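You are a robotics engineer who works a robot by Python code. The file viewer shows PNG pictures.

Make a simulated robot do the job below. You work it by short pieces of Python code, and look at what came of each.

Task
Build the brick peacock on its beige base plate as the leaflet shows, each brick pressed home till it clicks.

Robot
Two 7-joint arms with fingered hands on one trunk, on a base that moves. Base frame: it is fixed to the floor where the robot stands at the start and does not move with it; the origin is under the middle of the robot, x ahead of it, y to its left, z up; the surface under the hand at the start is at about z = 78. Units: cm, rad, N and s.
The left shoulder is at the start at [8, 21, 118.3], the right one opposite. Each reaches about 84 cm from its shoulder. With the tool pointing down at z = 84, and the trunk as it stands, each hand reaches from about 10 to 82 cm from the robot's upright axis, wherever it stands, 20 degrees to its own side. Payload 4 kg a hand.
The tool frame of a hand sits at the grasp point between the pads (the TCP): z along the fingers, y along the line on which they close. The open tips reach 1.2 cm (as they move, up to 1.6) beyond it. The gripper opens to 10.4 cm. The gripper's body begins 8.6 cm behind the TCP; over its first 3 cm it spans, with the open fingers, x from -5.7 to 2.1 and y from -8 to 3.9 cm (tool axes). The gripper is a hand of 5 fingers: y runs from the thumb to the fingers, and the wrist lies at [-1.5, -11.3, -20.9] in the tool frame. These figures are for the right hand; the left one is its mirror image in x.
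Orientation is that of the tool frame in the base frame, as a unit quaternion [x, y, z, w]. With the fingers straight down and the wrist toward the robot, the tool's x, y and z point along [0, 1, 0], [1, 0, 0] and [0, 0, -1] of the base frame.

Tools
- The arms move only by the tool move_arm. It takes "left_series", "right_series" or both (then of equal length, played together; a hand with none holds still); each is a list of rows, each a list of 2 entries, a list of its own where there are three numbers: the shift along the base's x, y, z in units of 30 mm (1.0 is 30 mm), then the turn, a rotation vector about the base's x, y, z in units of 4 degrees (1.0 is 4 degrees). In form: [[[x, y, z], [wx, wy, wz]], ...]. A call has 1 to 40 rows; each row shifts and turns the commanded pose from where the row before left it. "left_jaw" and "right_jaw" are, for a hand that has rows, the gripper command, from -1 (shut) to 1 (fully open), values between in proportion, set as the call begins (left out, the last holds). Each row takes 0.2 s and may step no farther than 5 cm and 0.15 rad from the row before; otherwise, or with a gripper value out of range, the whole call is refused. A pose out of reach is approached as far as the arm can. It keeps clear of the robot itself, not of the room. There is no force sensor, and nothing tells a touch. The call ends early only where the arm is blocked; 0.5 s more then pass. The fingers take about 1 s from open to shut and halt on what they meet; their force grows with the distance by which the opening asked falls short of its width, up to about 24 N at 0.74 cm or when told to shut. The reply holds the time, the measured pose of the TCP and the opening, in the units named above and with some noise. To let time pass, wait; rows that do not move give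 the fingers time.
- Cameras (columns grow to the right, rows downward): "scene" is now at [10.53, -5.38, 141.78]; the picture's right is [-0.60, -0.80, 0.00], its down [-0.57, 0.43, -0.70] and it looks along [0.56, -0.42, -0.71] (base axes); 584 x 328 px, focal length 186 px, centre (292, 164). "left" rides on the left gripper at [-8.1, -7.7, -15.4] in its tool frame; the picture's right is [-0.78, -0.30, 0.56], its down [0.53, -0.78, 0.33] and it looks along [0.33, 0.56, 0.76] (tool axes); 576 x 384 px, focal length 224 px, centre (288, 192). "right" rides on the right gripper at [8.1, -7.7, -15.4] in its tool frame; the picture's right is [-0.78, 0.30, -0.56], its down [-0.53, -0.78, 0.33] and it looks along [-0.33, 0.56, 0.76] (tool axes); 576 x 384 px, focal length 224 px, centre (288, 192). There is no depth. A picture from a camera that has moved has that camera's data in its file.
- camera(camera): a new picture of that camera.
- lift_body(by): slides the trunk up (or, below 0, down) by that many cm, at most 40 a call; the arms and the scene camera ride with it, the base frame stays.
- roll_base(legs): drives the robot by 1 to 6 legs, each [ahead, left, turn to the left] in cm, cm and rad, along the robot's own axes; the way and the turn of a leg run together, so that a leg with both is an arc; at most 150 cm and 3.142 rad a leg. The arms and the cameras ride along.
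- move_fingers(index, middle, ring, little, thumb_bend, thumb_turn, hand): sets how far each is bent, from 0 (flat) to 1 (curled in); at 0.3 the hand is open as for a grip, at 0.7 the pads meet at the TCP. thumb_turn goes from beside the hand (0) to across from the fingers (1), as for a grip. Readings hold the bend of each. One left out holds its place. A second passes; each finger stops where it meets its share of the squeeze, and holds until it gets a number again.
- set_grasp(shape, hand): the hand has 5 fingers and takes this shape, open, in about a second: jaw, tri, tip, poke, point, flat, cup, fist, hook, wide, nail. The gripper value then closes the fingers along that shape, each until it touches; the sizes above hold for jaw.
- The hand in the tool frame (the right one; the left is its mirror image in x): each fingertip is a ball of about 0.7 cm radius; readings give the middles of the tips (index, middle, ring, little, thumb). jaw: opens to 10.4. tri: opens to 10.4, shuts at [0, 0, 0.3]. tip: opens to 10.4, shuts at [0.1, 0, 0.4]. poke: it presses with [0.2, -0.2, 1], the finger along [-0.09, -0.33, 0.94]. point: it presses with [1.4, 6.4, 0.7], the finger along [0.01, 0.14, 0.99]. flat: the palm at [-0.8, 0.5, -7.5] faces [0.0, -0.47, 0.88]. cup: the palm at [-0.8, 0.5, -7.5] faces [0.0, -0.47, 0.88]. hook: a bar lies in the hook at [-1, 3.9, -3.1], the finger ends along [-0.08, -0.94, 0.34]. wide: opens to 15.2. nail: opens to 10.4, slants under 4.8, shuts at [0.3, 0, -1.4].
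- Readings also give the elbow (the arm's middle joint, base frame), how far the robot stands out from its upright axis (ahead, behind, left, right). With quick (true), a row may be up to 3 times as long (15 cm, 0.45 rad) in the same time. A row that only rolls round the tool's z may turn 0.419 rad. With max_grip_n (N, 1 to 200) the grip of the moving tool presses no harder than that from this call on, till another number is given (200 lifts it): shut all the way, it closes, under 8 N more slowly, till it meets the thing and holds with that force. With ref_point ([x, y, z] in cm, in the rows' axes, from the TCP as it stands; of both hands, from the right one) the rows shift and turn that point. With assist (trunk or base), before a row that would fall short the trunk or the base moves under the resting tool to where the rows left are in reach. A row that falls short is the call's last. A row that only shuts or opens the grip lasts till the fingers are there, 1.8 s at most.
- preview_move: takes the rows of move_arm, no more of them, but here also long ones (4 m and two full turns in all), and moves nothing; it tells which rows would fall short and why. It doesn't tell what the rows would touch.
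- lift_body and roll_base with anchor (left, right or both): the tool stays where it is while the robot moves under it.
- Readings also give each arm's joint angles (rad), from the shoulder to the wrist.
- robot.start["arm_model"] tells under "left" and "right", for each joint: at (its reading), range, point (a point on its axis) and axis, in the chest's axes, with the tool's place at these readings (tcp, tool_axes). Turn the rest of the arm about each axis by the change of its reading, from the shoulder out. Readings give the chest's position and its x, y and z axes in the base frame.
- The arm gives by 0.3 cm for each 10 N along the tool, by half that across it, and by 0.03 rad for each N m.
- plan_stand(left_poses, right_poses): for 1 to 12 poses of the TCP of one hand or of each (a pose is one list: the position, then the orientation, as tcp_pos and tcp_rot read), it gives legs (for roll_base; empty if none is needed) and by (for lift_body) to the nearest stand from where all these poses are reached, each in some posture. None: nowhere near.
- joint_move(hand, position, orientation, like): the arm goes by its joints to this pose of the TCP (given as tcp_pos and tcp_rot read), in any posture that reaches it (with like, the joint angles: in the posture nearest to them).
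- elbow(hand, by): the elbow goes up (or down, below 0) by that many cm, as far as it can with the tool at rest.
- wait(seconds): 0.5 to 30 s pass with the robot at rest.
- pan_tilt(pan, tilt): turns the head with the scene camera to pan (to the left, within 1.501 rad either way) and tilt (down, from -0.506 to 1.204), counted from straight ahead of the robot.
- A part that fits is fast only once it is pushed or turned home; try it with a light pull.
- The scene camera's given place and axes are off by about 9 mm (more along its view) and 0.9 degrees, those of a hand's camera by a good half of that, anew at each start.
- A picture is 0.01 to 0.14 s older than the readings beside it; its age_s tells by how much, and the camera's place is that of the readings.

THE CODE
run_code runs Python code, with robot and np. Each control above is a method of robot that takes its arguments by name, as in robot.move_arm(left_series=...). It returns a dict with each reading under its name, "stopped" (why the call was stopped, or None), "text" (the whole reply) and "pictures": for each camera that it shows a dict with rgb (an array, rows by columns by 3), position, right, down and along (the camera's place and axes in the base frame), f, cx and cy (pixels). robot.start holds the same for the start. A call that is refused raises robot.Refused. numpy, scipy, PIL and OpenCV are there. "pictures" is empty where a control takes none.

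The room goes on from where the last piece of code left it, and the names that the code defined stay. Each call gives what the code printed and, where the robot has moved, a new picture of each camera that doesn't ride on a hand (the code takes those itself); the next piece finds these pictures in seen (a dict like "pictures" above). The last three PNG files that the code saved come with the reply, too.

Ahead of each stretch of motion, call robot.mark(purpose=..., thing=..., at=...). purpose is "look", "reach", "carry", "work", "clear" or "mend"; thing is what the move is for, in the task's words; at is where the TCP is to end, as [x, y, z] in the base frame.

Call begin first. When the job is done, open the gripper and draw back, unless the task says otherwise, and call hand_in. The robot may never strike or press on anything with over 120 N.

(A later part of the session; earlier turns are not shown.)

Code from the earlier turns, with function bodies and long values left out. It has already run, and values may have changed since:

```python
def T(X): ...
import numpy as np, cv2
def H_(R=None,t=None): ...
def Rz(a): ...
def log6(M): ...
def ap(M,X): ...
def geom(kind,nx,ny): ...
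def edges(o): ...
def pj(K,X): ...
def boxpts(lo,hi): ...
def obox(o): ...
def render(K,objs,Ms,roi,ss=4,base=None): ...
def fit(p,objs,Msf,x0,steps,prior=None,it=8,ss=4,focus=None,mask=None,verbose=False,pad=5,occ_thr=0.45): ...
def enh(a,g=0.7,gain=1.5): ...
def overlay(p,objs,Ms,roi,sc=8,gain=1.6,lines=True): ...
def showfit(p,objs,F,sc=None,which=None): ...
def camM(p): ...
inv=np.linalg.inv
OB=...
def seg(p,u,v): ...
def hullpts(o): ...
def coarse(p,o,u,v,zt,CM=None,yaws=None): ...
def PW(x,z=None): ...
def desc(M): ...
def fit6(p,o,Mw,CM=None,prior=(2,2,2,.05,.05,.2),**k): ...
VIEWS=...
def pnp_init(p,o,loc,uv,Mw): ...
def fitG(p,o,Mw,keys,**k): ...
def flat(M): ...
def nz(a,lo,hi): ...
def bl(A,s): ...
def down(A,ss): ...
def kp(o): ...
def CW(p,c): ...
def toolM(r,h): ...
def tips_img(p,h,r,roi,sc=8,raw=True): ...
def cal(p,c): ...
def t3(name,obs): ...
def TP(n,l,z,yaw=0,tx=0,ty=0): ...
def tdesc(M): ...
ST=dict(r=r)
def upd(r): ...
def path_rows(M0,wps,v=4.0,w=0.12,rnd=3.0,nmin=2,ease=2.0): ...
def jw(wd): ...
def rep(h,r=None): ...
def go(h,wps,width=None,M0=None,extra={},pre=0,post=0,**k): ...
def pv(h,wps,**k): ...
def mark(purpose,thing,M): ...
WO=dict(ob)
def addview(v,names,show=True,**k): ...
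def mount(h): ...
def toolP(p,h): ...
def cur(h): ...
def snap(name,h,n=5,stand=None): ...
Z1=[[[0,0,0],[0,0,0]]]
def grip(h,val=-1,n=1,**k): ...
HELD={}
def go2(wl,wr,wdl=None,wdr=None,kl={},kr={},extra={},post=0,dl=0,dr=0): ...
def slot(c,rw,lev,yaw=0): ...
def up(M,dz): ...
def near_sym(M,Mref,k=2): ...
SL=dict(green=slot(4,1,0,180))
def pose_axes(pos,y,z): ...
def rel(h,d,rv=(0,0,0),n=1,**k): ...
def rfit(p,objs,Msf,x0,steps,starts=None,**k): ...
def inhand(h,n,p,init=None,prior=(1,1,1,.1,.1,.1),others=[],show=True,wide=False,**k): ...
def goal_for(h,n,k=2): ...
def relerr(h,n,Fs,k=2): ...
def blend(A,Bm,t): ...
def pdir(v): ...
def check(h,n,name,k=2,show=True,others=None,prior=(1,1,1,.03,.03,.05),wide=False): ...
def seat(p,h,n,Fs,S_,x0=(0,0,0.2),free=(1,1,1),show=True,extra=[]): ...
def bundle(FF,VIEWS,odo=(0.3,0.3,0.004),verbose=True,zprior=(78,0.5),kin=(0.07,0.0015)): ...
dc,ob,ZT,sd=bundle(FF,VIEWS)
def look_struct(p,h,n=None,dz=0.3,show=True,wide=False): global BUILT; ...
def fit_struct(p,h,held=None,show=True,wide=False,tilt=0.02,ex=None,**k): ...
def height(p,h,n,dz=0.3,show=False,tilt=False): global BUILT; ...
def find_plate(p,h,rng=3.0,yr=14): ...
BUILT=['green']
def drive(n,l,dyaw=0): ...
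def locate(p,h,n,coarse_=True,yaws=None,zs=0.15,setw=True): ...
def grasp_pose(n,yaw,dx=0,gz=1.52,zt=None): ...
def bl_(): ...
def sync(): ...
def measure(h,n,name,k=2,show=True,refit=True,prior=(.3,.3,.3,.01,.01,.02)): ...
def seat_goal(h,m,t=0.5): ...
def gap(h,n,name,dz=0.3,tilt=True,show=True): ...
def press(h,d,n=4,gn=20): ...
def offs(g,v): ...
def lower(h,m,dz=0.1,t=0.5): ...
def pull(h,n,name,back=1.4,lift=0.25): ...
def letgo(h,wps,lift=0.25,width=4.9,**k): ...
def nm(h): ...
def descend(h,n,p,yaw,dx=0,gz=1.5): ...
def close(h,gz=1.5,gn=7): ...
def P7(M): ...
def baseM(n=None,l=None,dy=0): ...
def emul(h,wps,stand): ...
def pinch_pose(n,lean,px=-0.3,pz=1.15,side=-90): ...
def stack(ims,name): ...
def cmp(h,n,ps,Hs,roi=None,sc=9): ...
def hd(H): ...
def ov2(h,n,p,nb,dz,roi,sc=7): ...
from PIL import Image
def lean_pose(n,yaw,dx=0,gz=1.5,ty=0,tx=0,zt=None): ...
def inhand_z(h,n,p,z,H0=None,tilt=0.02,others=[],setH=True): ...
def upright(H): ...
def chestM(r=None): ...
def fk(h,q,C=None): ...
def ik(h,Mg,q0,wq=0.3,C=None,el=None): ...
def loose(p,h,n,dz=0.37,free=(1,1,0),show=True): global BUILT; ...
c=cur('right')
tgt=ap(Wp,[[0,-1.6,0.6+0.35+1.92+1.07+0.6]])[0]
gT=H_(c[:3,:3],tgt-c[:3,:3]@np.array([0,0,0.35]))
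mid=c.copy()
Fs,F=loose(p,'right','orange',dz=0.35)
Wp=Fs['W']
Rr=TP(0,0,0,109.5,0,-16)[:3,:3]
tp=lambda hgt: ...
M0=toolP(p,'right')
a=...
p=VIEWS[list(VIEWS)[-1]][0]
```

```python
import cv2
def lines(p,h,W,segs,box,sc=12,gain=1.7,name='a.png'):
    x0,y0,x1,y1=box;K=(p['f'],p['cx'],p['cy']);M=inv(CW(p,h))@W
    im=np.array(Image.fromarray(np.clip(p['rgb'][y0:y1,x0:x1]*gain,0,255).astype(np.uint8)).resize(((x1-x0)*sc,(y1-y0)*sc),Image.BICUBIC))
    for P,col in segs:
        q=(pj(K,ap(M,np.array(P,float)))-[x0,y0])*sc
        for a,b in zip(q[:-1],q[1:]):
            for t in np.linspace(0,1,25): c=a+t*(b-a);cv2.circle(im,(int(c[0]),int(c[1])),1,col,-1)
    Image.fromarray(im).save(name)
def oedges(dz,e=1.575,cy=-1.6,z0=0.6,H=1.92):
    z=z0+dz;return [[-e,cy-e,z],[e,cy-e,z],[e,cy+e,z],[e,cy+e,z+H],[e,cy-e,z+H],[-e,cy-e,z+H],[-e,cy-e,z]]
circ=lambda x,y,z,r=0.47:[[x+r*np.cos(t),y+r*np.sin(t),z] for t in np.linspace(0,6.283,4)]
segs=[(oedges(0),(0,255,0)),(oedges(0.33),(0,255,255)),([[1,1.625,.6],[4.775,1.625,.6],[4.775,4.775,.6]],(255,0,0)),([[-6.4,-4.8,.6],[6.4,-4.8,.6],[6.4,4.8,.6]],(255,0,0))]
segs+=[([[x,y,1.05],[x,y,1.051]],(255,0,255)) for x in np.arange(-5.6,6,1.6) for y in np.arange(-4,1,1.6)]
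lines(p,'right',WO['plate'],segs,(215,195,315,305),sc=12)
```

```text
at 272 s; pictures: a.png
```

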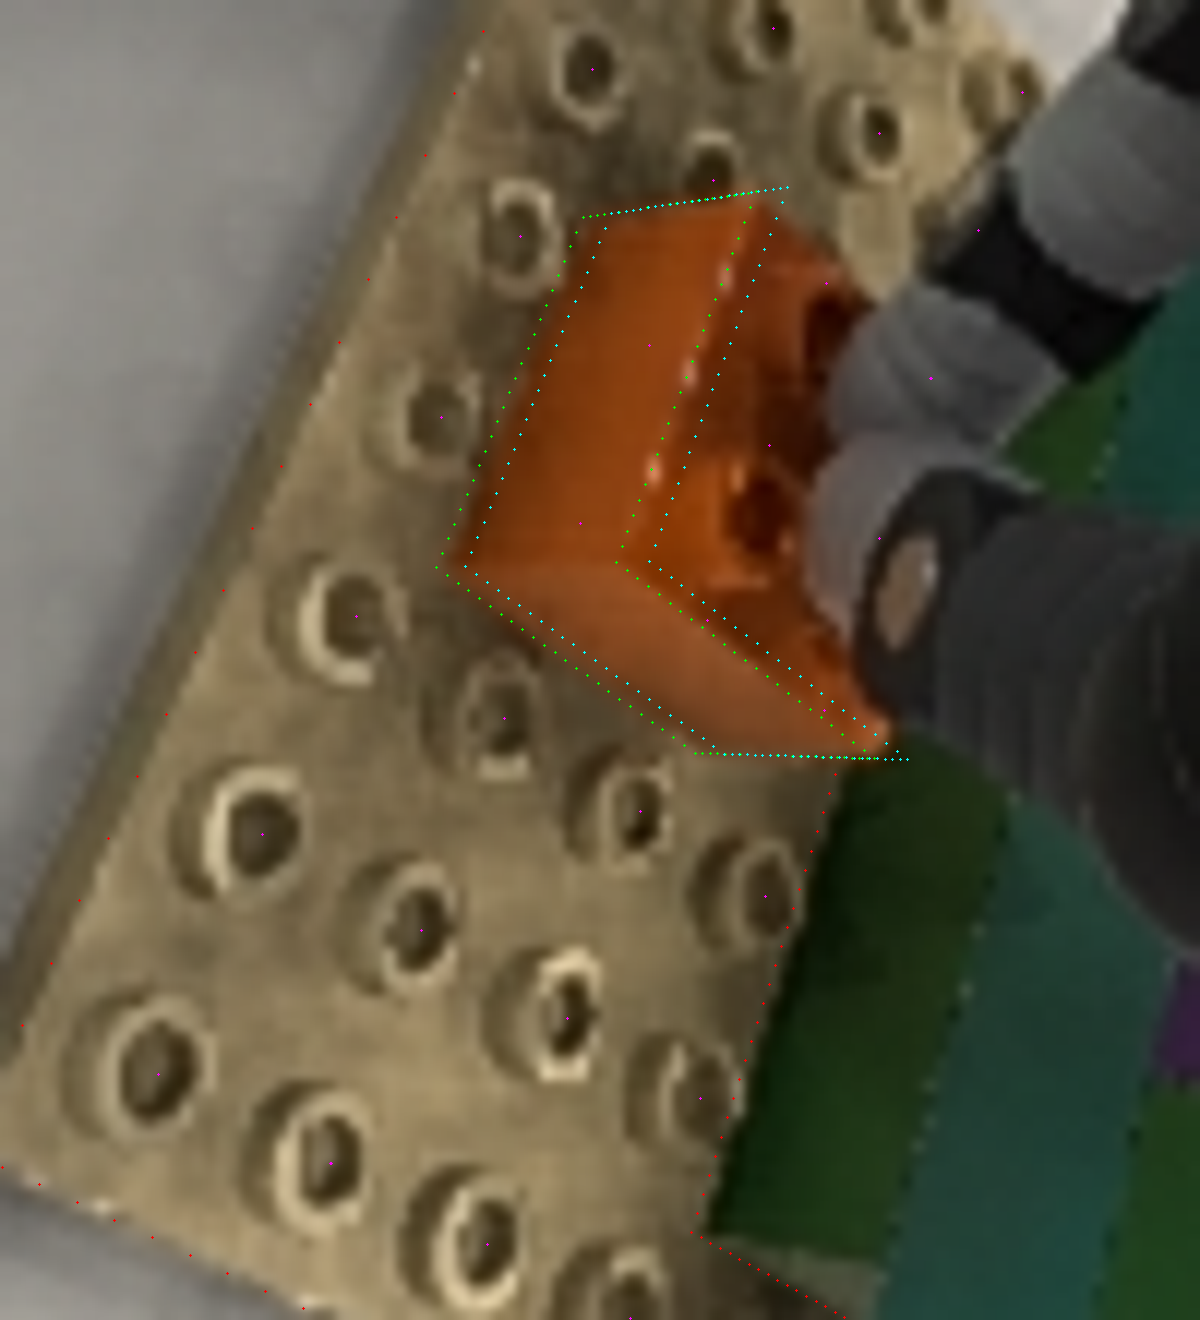

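```python
BUILT.append('orange');WO['plate']=flat(WO['plate']);WO['plate'][2,3]=ZT;sync()
print(OB['blue'] if len(str(OB['blue']))<600 else str(OB['blue'])[:300])
c=cur('right')
gA=pinch_pose('blue',-18,px=0.5,pz=1.15,side=90);gB=pinch_pose('blue',-18,px=-0.5,pz=1.15,side=-90);print(tdesc(gA),tdesc(gB))
wA=[up(offs(c,[0,-1,0]),8),TP(43,44,93.5,110,0,-16),TP(43,25,94,110,0,-16),TP(43,-5,90,111,0,-18),up(gA,6),gA]
wB=[up(offs(c,[0,-1,0]),8),TP(44,44,94,85,0,-14),TP(47,25,94,20,0,-10),TP(45,-5,91,-50,0,-16),up(gB,6),gB]
for w in (wA,wB):
    pv('right',w);q=ST['r']['right_joint angles']
    for M in w:
        q,e,el,wr_=ik('right',M,q);print(np.round(q,2),round(e,2),el,wr_,T(ap(M,[[8.1,-7.7,-15.4]])[0]))
```

```text
{'kind': 'box', 'nx': 3, 'ny': 2}
[ 43.   -13.41  79.26 111.61   0.   -18.  ] [ 42.31 -13.79  79.26 -68.39   0.   -18.  ]
every row is in reach
right fingertips at the last pose, as now bent (base frame): [[17.2, -41.4, 77.3], [16.3, -41.7, 83.1], [17.3, -42.6, 84.4], [18.1, -43.1, 85.2], [16.8, -42.4, 77.5]]
[-0.04  0.77 -0.82  1.5   0.96 -1.39 -0.97] 0.0 [29.24 17.33 95.97] [ 42.92  40.02 110.19] [ 34.57  41.   102.12]
[ 0.17  0.75 -0.78  1.7   1.06 -1.62 -1.01] 0.0 [28.1  13.35 95.44] [ 42.81  31.85 114.03] [ 34.33  32.65 106.07]
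[ 0.64  0.65 -0.63  1.8   1.23 -1.97 -1.37] 0.0 [22.13  7.01 93.5 ] [ 42.81  12.86 114.53] [ 34.33  13.65 106.57]
[ 1.26  1.04 -0.94  1.1   1.51 -2.01 -2.23] 0.01 [ 15.47  -6.68 102.17] [ 42.35 -17.39 110.37] [ 34.12 -16.65 102.14]
[ 1.17  1.17 -0.98  0.58  1.45 -1.95 -2.64] 0.01 [ 18.4  -7.8 105.7] [ 42.48 -25.81 105.64] [ 34.25 -25.16  97.41]
[ 1.1   1.13 -1.01  0.4   1.42 -1.85 -2.79] 0.0 [ 19.85  -6.65 104.61] [ 42.49 -25.82  99.64] [ 34.25 -25.16  91.41]
every row is in reach
right fingertips at the last pose, as now bent (base frame): [[16.2, -42.0, 77.3], [17.2, -41.7, 83.2], [16.2, -40.8, 84.4], [15.3, -40.2, 85.3], [16.6, -41.0, 77.6]]
[-0.04  0.77 -0.82  1.5   0.96 -1.39 -0.97] 0.0 [29.24 17.33 95.97] [ 42.92  40.02 110.19] [ 34.57  41.   102.12]
[ 0.11  0.69 -0.76  1.81  0.76 -1.59 -0.58] 0.0 [27.03 14.57 94.39] [ 39.41  33.01 114.67] [ 31.79  37.34 106.98]
[ 0.33  0.47 -0.61  2.07  0.14 -1.8  -0.  ] 0.0 [20.5  12.9  90.96] [ 35.59  23.15 114.87] [ 36.12  32.38 107.76]
[ 0.68  0.51 -0.42  1.79 -0.37 -1.82  0.35] 0.0 [18.93  9.15 91.29] [ 41.02   6.48 111.53] [ 49.27   8.63 103.57]
[ 0.78  0.51 -0.35  1.52 -0.47 -1.67  0.52] 0.0 [18.16  8.22 91.34] [ 42.82  -1.38 105.63] [51.06 -2.05 97.41]
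[ 0.79  0.43 -0.36  1.41 -0.49 -1.51  0.61] 0.0 [16.47  9.75 90.35] [42.82 -1.38 99.63] [51.06 -2.05 91.41]
at 272 s; pictures: scene
```

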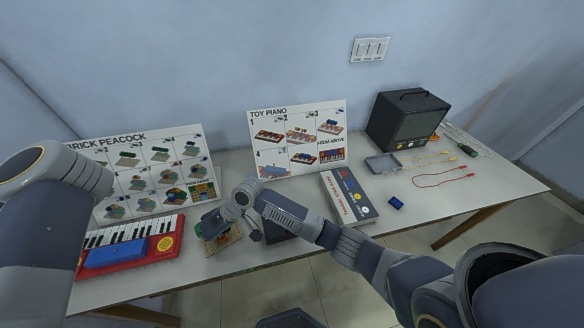

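```python
mark('reach','blue brick',gB)
c=cur('right');c0=up(c,-1.8)
wB=[up(c,2.5),up(offs(c,[0,-1,0]),8),TP(44,44,94,85,0,-14),TP(47,25,94,20,0,-10),TP(45,-5,91,-50,0,-16),up(gB,7),up(gB,4.5)]
print(len(path_rows(c0,wB,v=4.0,w=0.135,rnd=2.5)))
r=go('right',wB,M0=c0,v=4.0,w=0.135,rnd=2.5)
pr=snap(nm('right'),'right');F=locate(pr,'right','blue',True,zs=0.02)
Image.fromarray(pr['rgb'].astype(np.uint8)).resize((1152,768),Image.LANCZOS).save('a.png')
stack([F['im']],'b.png')
```

```text
28
right t 278.6 stop None tcp [ 42.62 -14.01  84.09 -68.44   0.25 -17.04] w 0.38 tips [[0.04, 0.88, 0.42], [-0.84, -0.35, -4.76], [0.01, -1.0, 0.28]] q [0.834, 0.496, -0.398, 1.517, -0.433, -1.637, 0.543]
blue right [ 42.5  -13.55  77.8   21.51] [8.94 1.94 1.34]
at 279 s; pictures: scene, a.png, b.png
```

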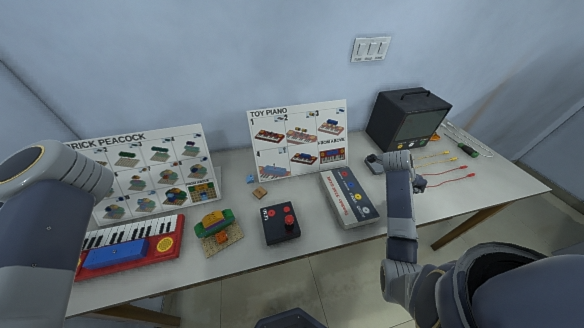

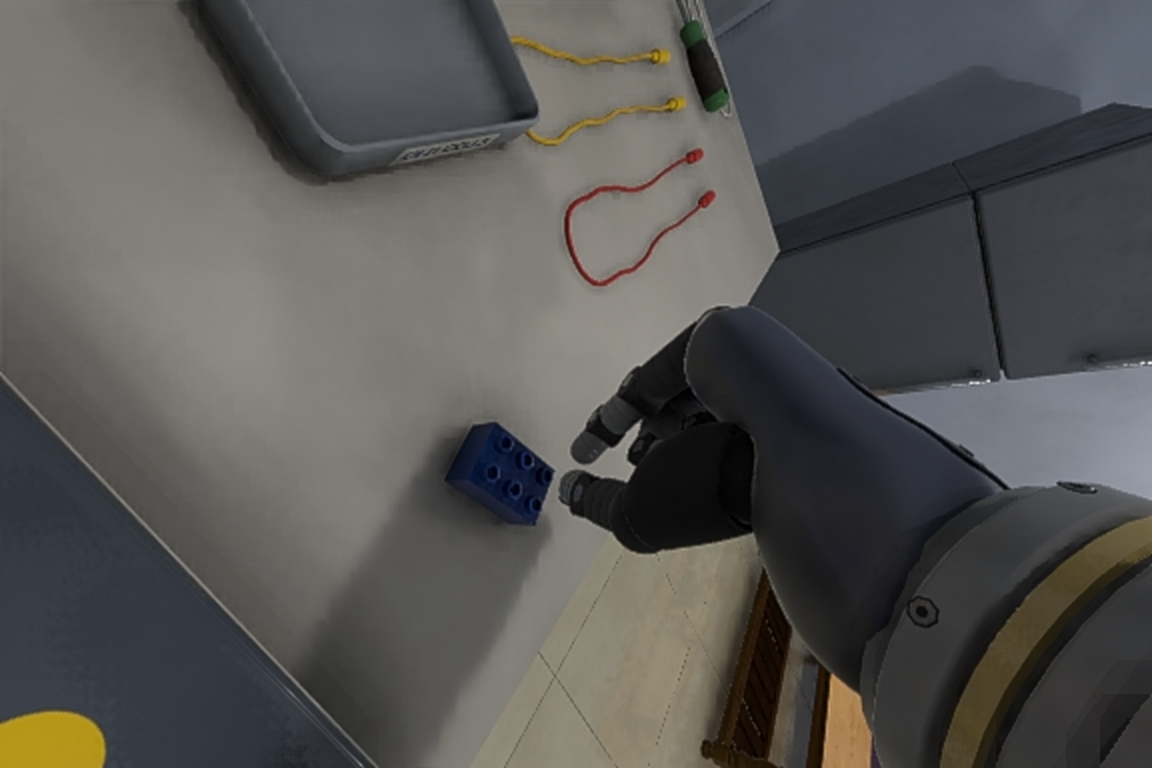

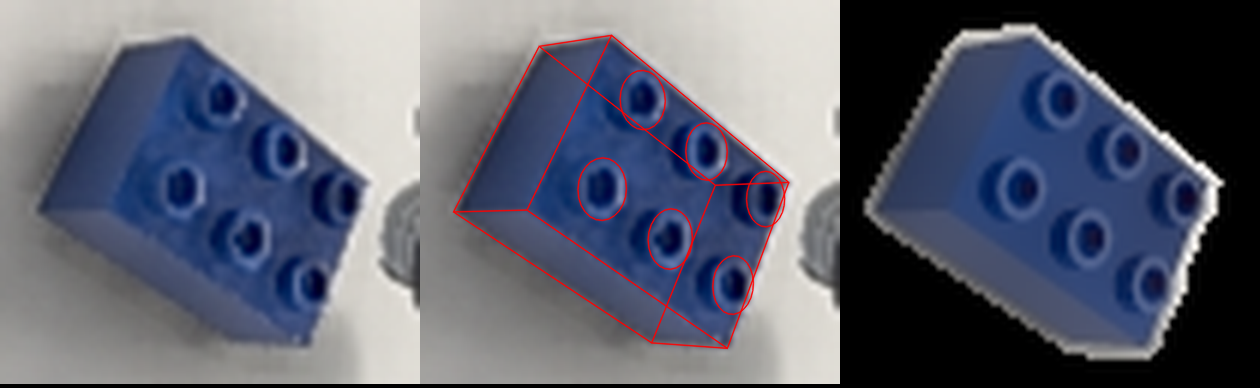

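```python
gB=pinch_pose('blue',-18,px=-0.65,pz=1.15,side=-90)
r=go('right',[up(gB,2.6),gB],M0=toolP(pr,'right'),width=4.8,v=1.2,rnd=.6,pre=2,ease=2.5)
p=snap(nm('right'),'right');F=locate(p,'right','blue',False,zs=0.01);HELD['right']=inv(toolP(p,'right'))@F['W']
print('pads line in brick frame',ap(inv(HELD['right']),[[0,0,0.35]]),HELD['right'][:3,3])
stack([F['im']],'b.png')
```

```text
right t 281.2 stop None tcp [ 41.81 -13.75  79.21 -68.34   0.15 -17.97] w 4.73 tips [[0.05, 3.26, 0.45], [-0.84, -0.35, -4.76], [0.04, -3.14, 0.24]] q [0.862, 0.419, -0.438, 1.449, -0.461, -1.52, 0.611]
blue right [ 42.41 -13.58  77.8   21.34] [11.42  1.81  1.06]
pads line in brick frame [[-0.61  0.06  1.21]] [0.95 0.07 1.31]
at 281 s; pictures: scene, b.png
```

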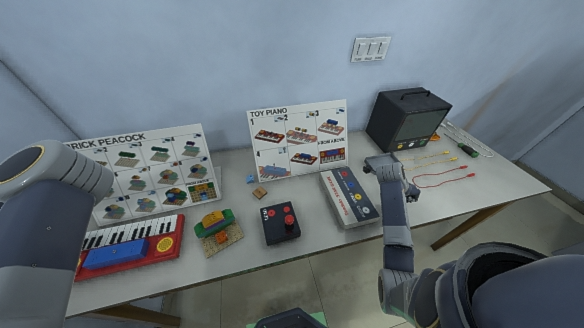

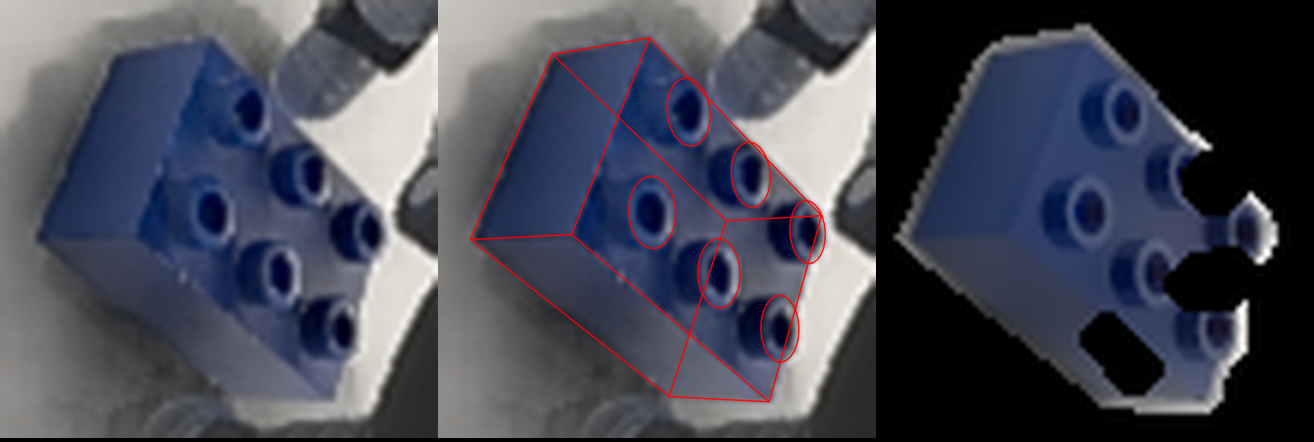

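```python
r=upd(robot.move_arm(right_series=Z1*6,right_jaw=-1,max_grip_n=8));rep('right')
mark('carry','blue brick',up(cur('right'),4))
rel('right',[0,0,4.0],n=3)
p=snap(nm('right'),'right');H0=HELD['right'].copy();F=inhand('right','blue',p,wide=True)
print('pads line in brick frame',ap(inv(HELD['right']),[[0,0,0.35]]));Hfree=HELD['right'].copy()
F=inhand_z('right','blue',p,1.27,tilt=0.02);print('pads line in brick frame',ap(inv(HELD['right']),[[0,0,0.35]]))
stack([showfit(p,[OB['blue']],F)],'b.png')
```

```text
right t 283.4 stop None tcp [ 41.82 -13.75  79.23 -68.33   0.07 -17.83] w 2.83 tips [[0.02, 1.88, 0.37], [-0.8, -0.36, -5.76], [-0.01, -2.22, 0.34]] q [0.862, 0.419, -0.438, 1.449, -0.461, -1.52, 0.611]
right t 284.4 stop None tcp [ 42.01 -13.93  83.22 -68.33   0.07 -17.83] w 2.83 tips [[0.02, 1.88, 0.37], [-0.75, -0.26, -5.92], [-0.01, -2.22, 0.34]] q [0.852, 0.471, -0.421, 1.522, -0.443, -1.627, 0.55]
in hand [0.94 0.12 1.31] ypr [ 89.98 -17.38  -0.54] world [ 42.57 -13.69  81.79  21.63   0.44  -0.38] [12.26  2.08  1.3 ]
pads line in brick frame [[-0.6   0.11  1.2 ]]
in hand [0.96 0.1  1.27] ypr [ 90.03 -17.56  -0.61] [12.24  2.07  1.29]
pads line in brick frame [[-0.64  0.08  1.17]]
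at 284 s; pictures: scene, h.png, b.png
```

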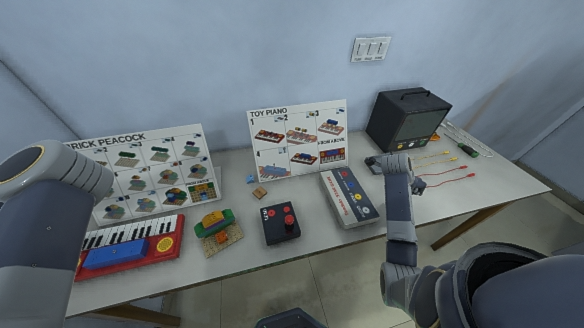

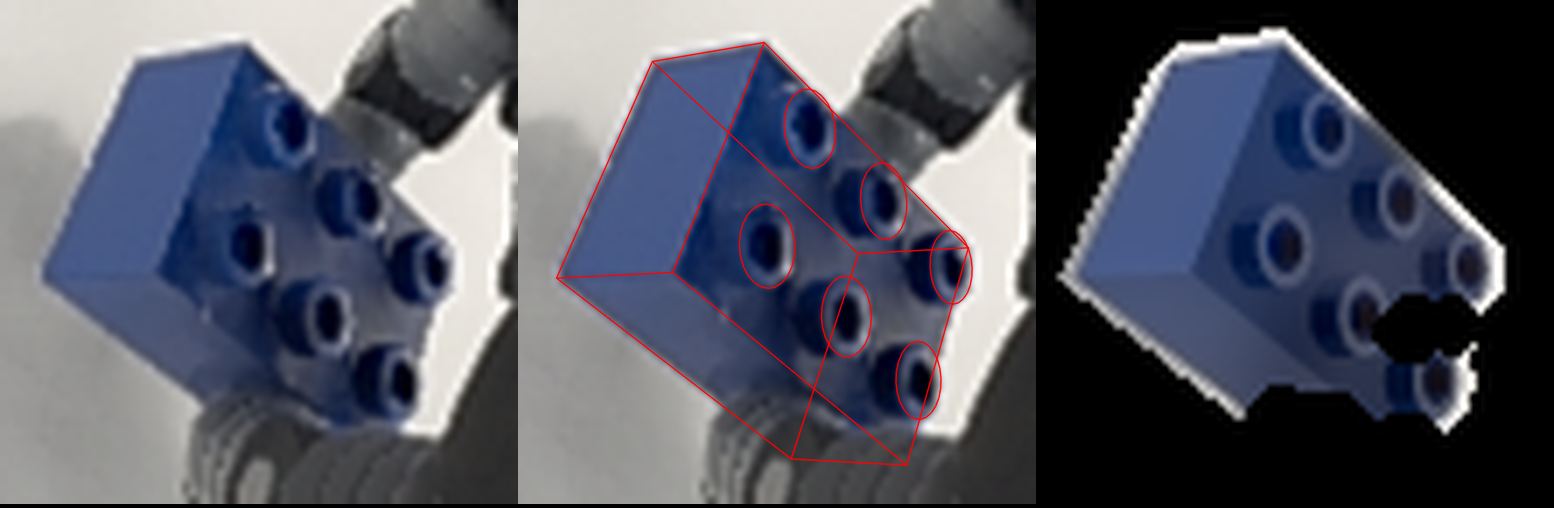

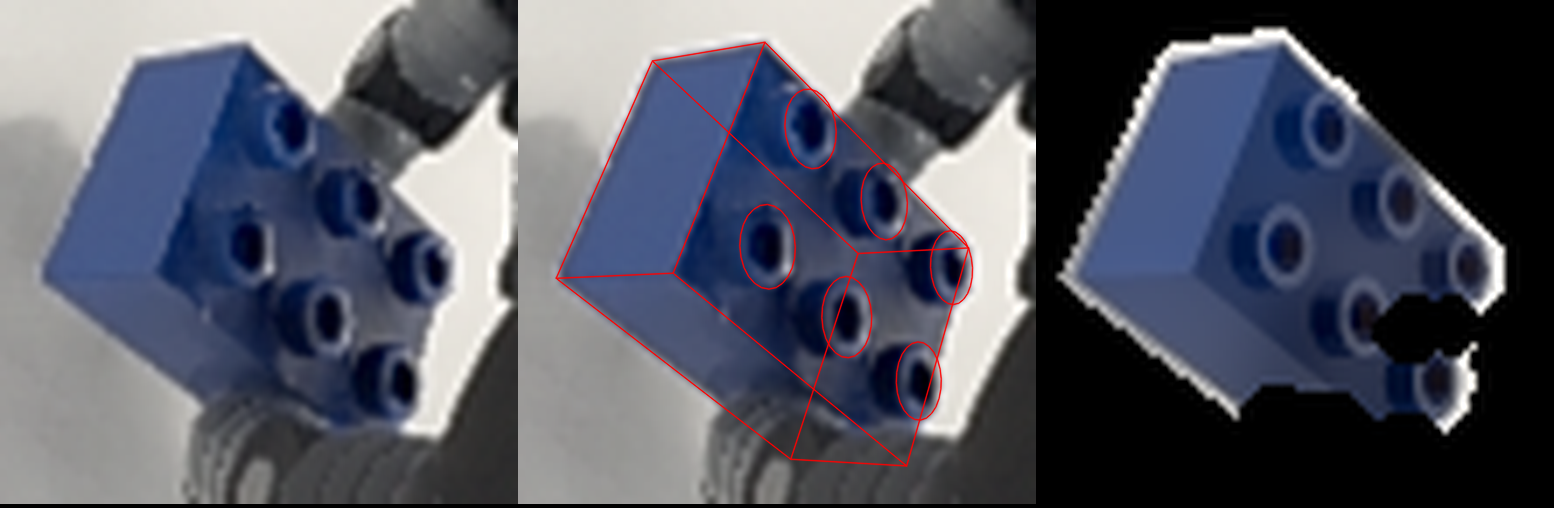

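```python
ST['yawpref']=110;gP=goal_for('right','blue',2);print(tdesc(gP))
mark('carry','blue brick',gP)
wps=[TP(43,-12,88,-62,0,-17.5),TP(45,-3,92,-40,0,-17.5),TP(47,24,94.5,25,0,-17.5),TP(44,43,94,85,0,-17.5),up(offs(gP,[0,-1.6,0]),7.5),up(offs(gP,[0,-0.4,0]),3.0)]
print(len(path_rows(cur('right'),wps,v=3.6,w=0.125,rnd=3,ease=3)))
r=go('right',wps,v=3.6,w=0.125,rnd=3,ease=3)
m=measure('right','blue',nm('right'),k=2)
Image.fromarray(m['p']['rgb'].astype(np.uint8)).resize((1152,768),Image.LANCZOS).save('a.png')
```

```text
[ 44.43  52.65  81.9  109.57   0.6  -17.56]
29
right t 290.7 stop None tcp [ 43.93  52.66  84.76 109.67   0.66 -17.6 ] w 2.84 tips [[0.02, 1.88, 0.37], [-0.75, -0.26, -5.92], [-0.05, -2.27, 0.21]] q [-0.003, 0.693, -0.901, 1.459, 0.916, -1.285, -1.047]
plate [ 46.16  53.15  77.87 -70.14   0.2    0.31] [11.42  1.56  1.52]
brick off its slot (plate axes: right, back, up; deg): [-0.24 -0.54  2.82 -0.38 -0.12 -0.18]
in hand [0.93 0.06 1.2 ] ypr [ 91.01 -17.01  -0.03] world [  43.32   52.31   83.27 -159.38    0.47    0.79] [7.59 2.09 1.46]
brick off its slot (plate axes: right, back, up; deg): [-0.2  -0.53  2.89  0.16 -0.99  0.76]
at 291 s; pictures: scene, f.png, a.png
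```

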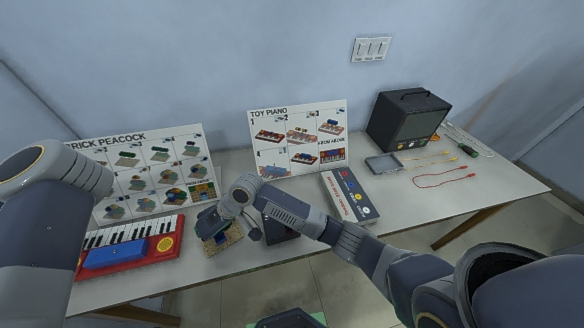

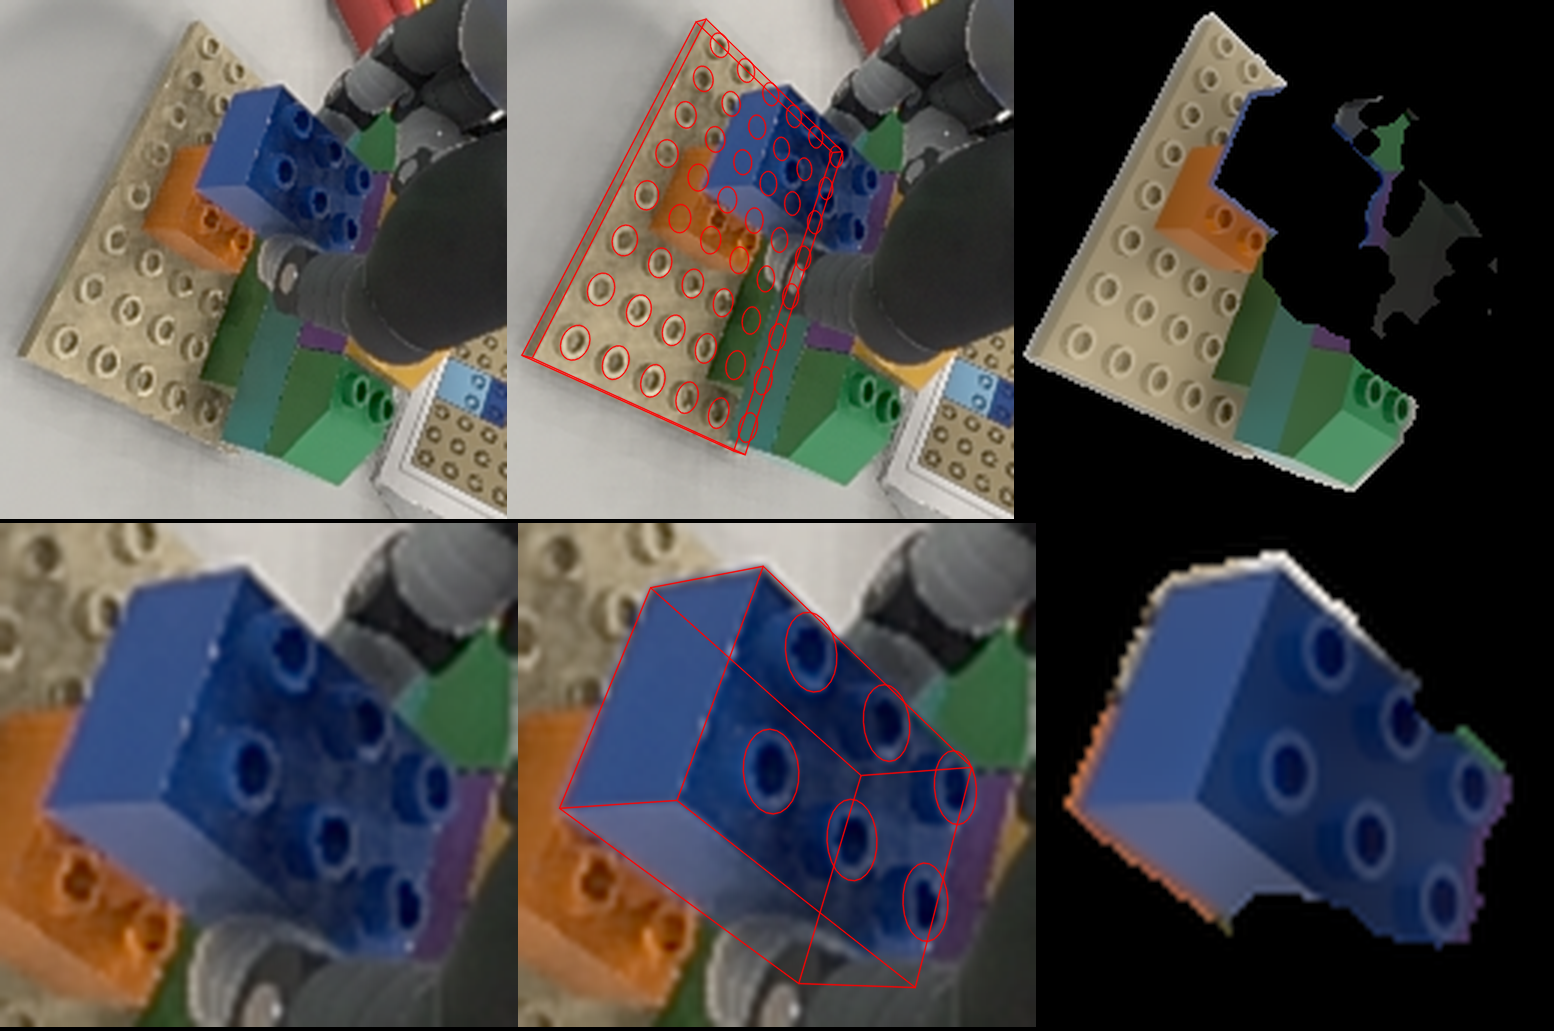

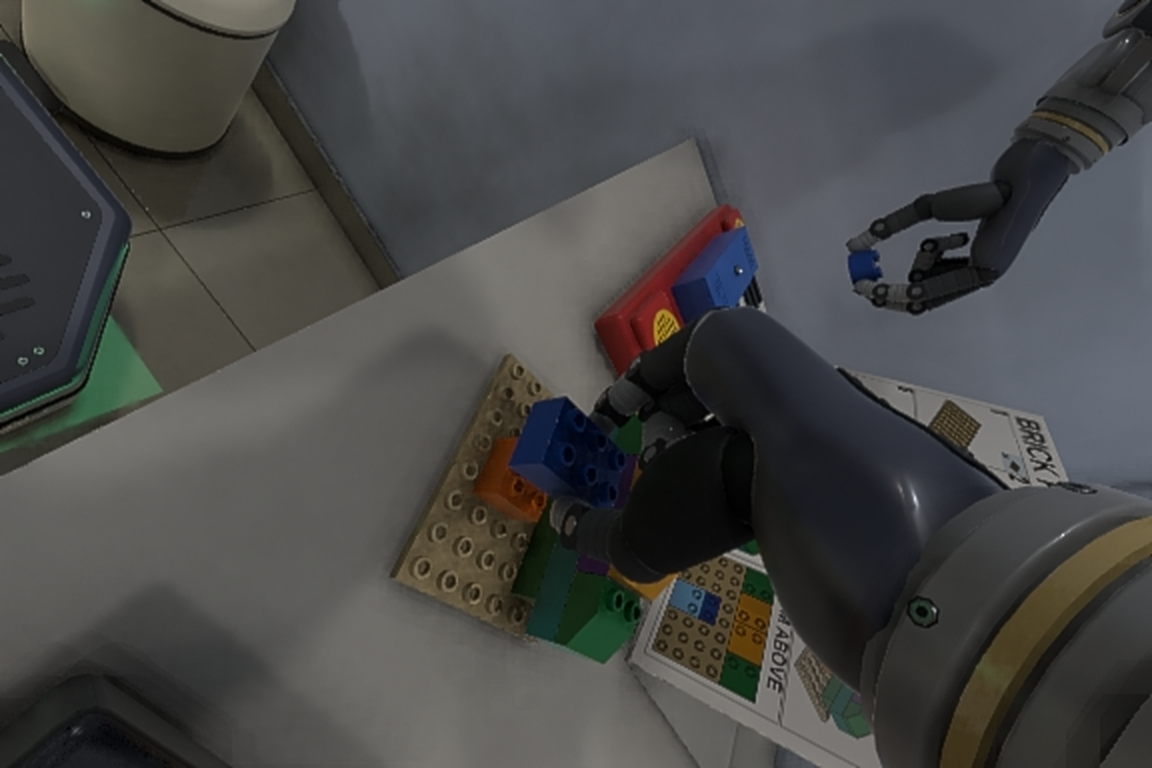

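```python
SL['blue']=m['S']
g=seat_goal('right',m,0.5);M0=toolP(m['p'],'right')
a=path_rows(M0,[up(g,0.9)],v=0.9,ease=1.5,w=0.05)+Z1+path_rows(up(g,0.9),[up(g,0.18)],v=0.4,ease=1.0)
r=upd(robot.move_arm(right_series=a));rep('right')
d=gap('right','blue',nm('right'),dz=0.3,show=False)
p=VIEWS[list(VIEWS)[-1]][0];Fs,F=loose(p,'right','blue',free=(1,1,1));Fs,F=loose(p,'right','blue',dz=0.37)
Image.fromarray(np.clip(p['rgb'][190:330,210:370]*1.7,0,255).astype(np.uint8)).resize((1280,1120),Image.LANCZOS).save('a.png')
```

```text
right t 292.5 stop None tcp [ 44.55  52.45  82.16 109.76   0.02 -17.78] w 2.86 tips [[0.02, 1.88, 0.37], [-0.75, -0.26, -5.92], [-0.05, -2.27, 0.21]] q [0.0, 0.658, -0.904, 1.398, 0.918, -1.222, -1.115]
plate [ 46.21  53.34  78.12 -70.21   0.18   0.29] [11.93  1.24  1.16]
seat blue [0.   0.   0.22] [0. 0. 0.] [10.37  2.78  1.9 ]
  dz, tilt [ 0.23 -2.   -0.71]
chest tilt -0.0026 tool [ 44.51  52.57  82.29 109.66  -0.06 -17.79]
plate [ 46.21  53.34  78.12 -70.15   0.26   0.39] [12.02  1.28  1.2 ]
right,back [ 0.1  -0.01] dz 0.2742611900604185 rot [-0.46 -0.12  0.83] [6.96 2.13 1.46]
plate [ 46.21  53.34  78.12 -70.15   0.26   0.39] [12.02  1.28  1.2 ]
right,back [ 0.17 -0.09] dz 0.37 rot [-0.51 -0.3   0.7 ] [7.16 2.11 1.5 ]
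at 293 s; pictures: scene, h.png, a.png
```

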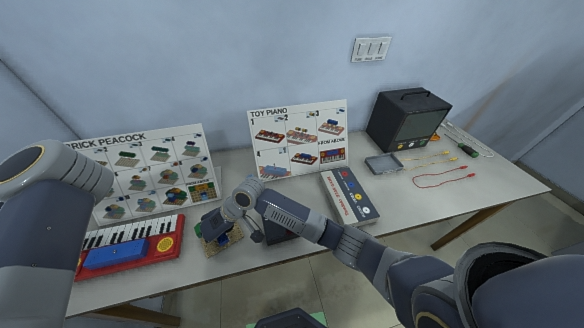

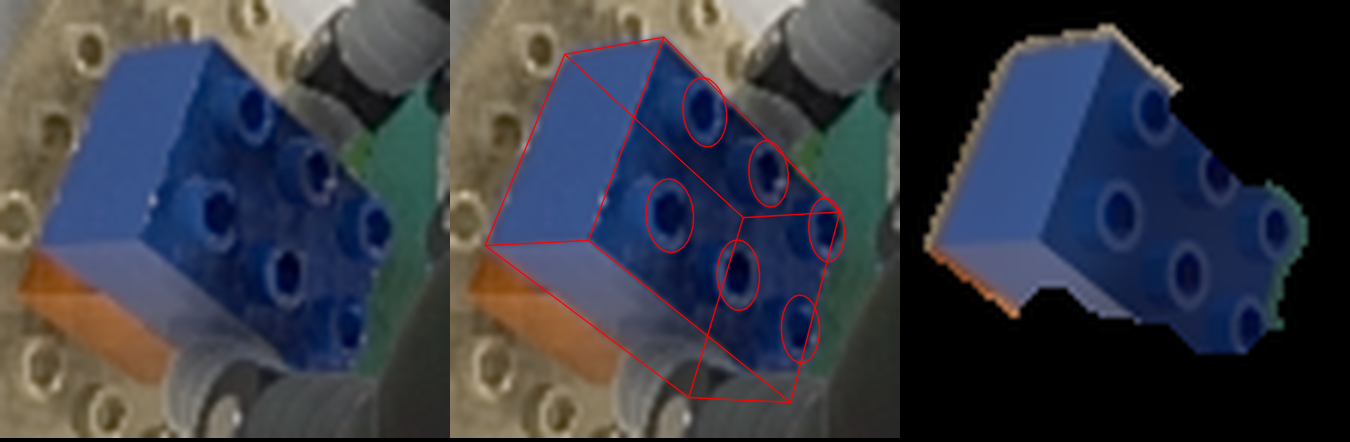

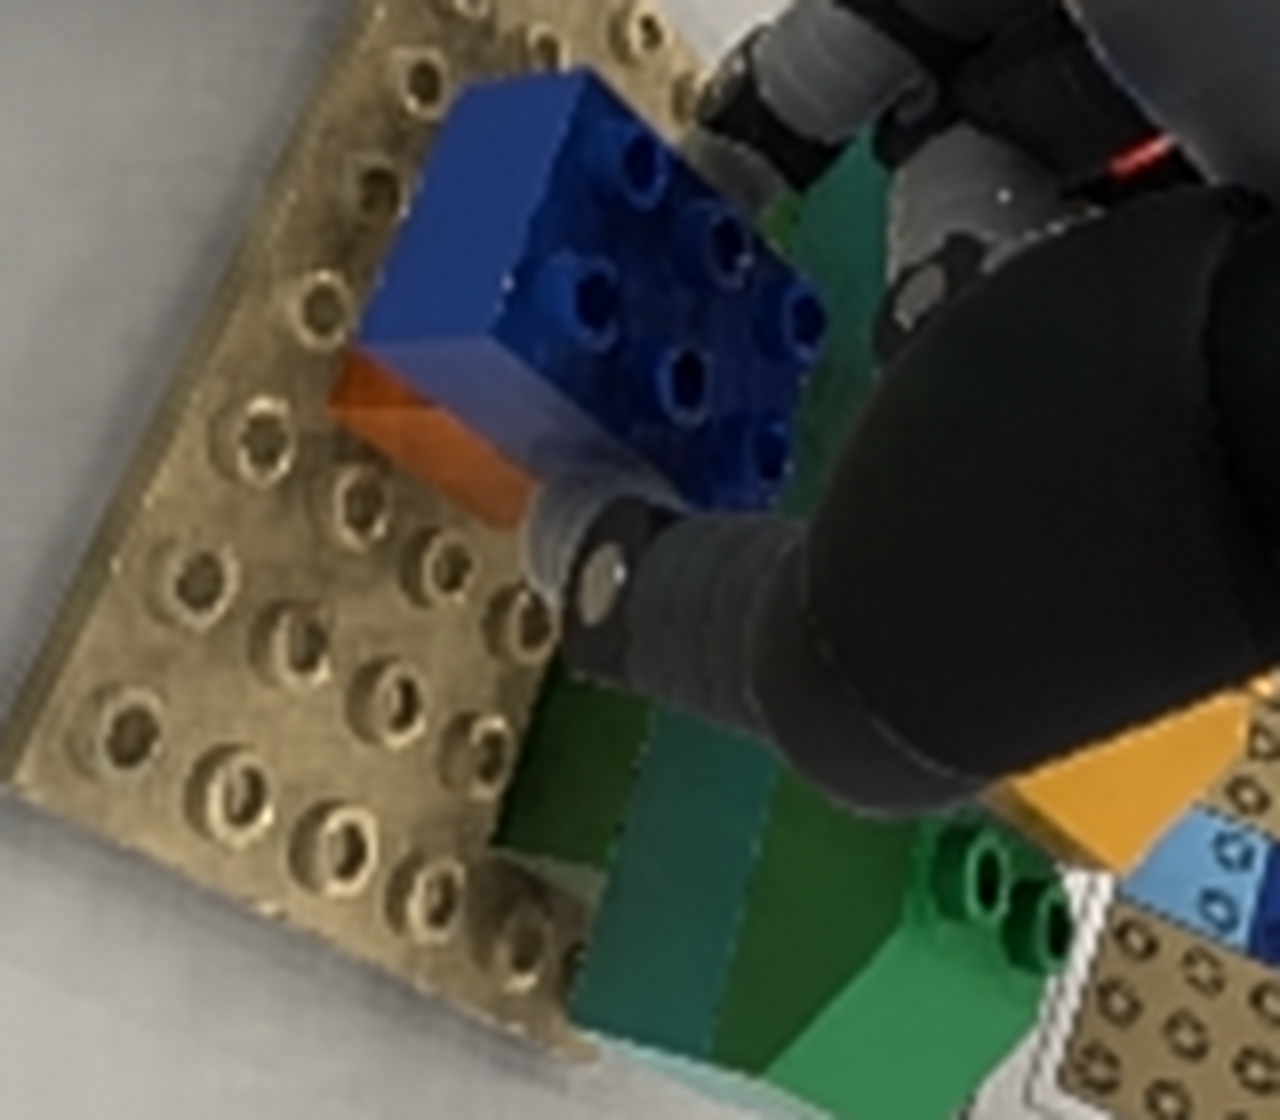

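```python
WO['plate']=flat(Fs['W']);sync()
d=pdir([-0.13,0.04,0]);R_=lambda v,w=(0,0,0):[[float(a)/3 for a in v],[float(a)/4 for a in w]]
a=[R_([0,0,0.3]),R_(d,(0,0,-0.6)),R_([0,0,0]),R_([0,0,-0.3]),R_([0,0,0])]
r=upd(robot.move_arm(right_series=a));rep('right')
p=snap(nm('right'),'right');Fs,F=loose(p,'right','blue',free=(1,1,1));Fs,F=loose(p,'right','blue',dz=0.35)
Image.fromarray(np.clip(p['rgb'][190:330,210:370]*1.7,0,255).astype(np.uint8)).resize((1280,1120),Image.LANCZOS).save('a.png')
```

```text
right t 293.9 stop None tcp [ 44.48  52.75  82.16 108.54   0.09 -17.73] w 2.71 tips [[0.02, 1.88, 0.37], [-0.75, -0.26, -5.92], [-0.01, -2.26, 0.31]] q [-0.005, 0.654, -0.904, 1.403, 0.899, -1.216, -1.091]
plate [ 46.23  53.22  78.02 -70.55   0.28   0.4 ] [11.27  1.31  1.23]
right,back [-0.02 -0.02] dz 0.31536935720795234 rot [ 0.   -0.11 -0.79] [6.82 2.13 1.44]
plate [ 46.23  53.21  78.02 -70.68   0.1    0.12] [11.3   1.24  1.22]
right,back [ 0.01 -0.07] dz 0.35 rot [ 0.11 -0.06 -0.63] [6.86 2.11 1.45]
at 294 s; pictures: scene, h.png, a.png
```

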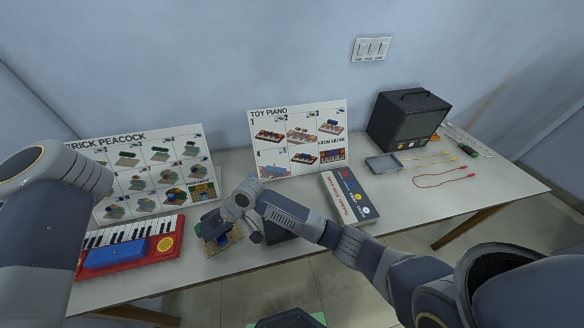

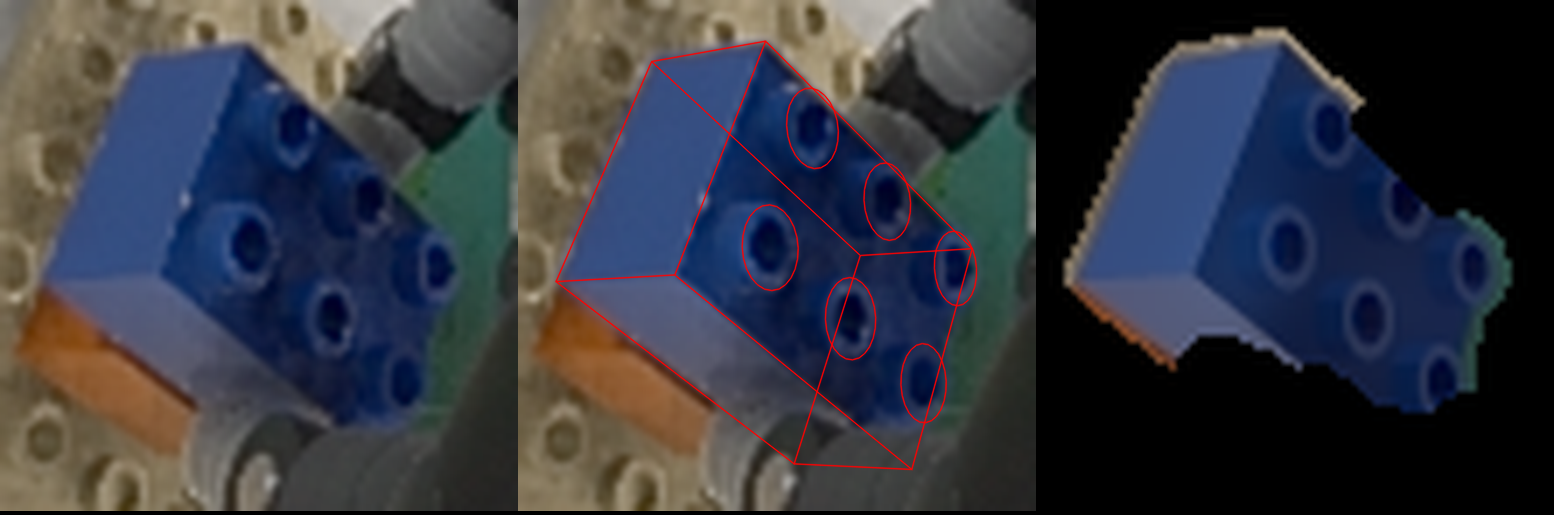

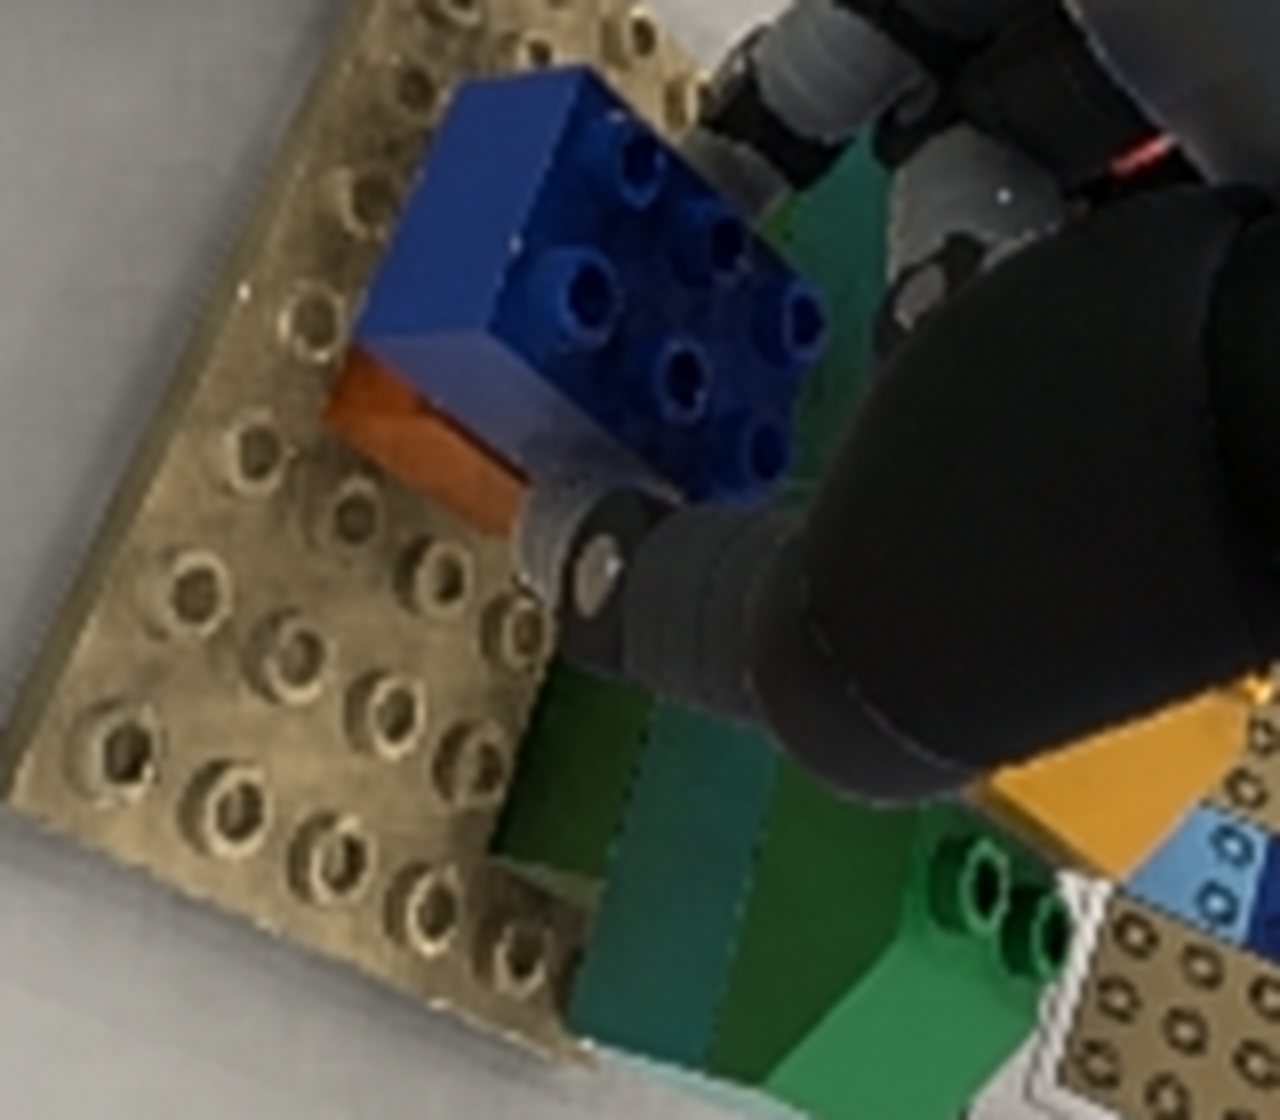

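```python
mark('work','blue brick',up(cur('right'),-0.4))
press('right',1.5,gn=18)
d=gap('right','blue',nm('right'),dz=0.1)
p=VIEWS[list(VIEWS)[-1]][0]
Image.fromarray(np.clip(p['rgb'][190:330,210:370]*1.7,0,255).astype(np.uint8)).resize((1280,1120),Image.LANCZOS).save('a.png')
```

```text
right t 295.1 stop None tcp [ 44.46  52.73  81.82 108.49  -0.48 -18.41] w 2.71 tips [[0.05, 1.93, 0.32], [-0.83, -0.21, -5.94], [-0.08, -2.07, 0.23]] q [-0.003, 0.642, -0.902, 1.395, 0.899, -1.194, -1.108]
plate [ 46.24  53.27  78.05 -70.29   0.06   0.18] [11.53  1.23  1.15]
seat blue [-0.   -0.    0.34] [0. 0. 0.] [7.67 2.47 1.82]
  dz, tilt [0.33 1.47 0.33]
chest tilt -0.0002 tool [ 44.49  52.67  81.97 108.41  -0.37 -18.36]
at 295 s; pictures: scene, h.png, a.png
```

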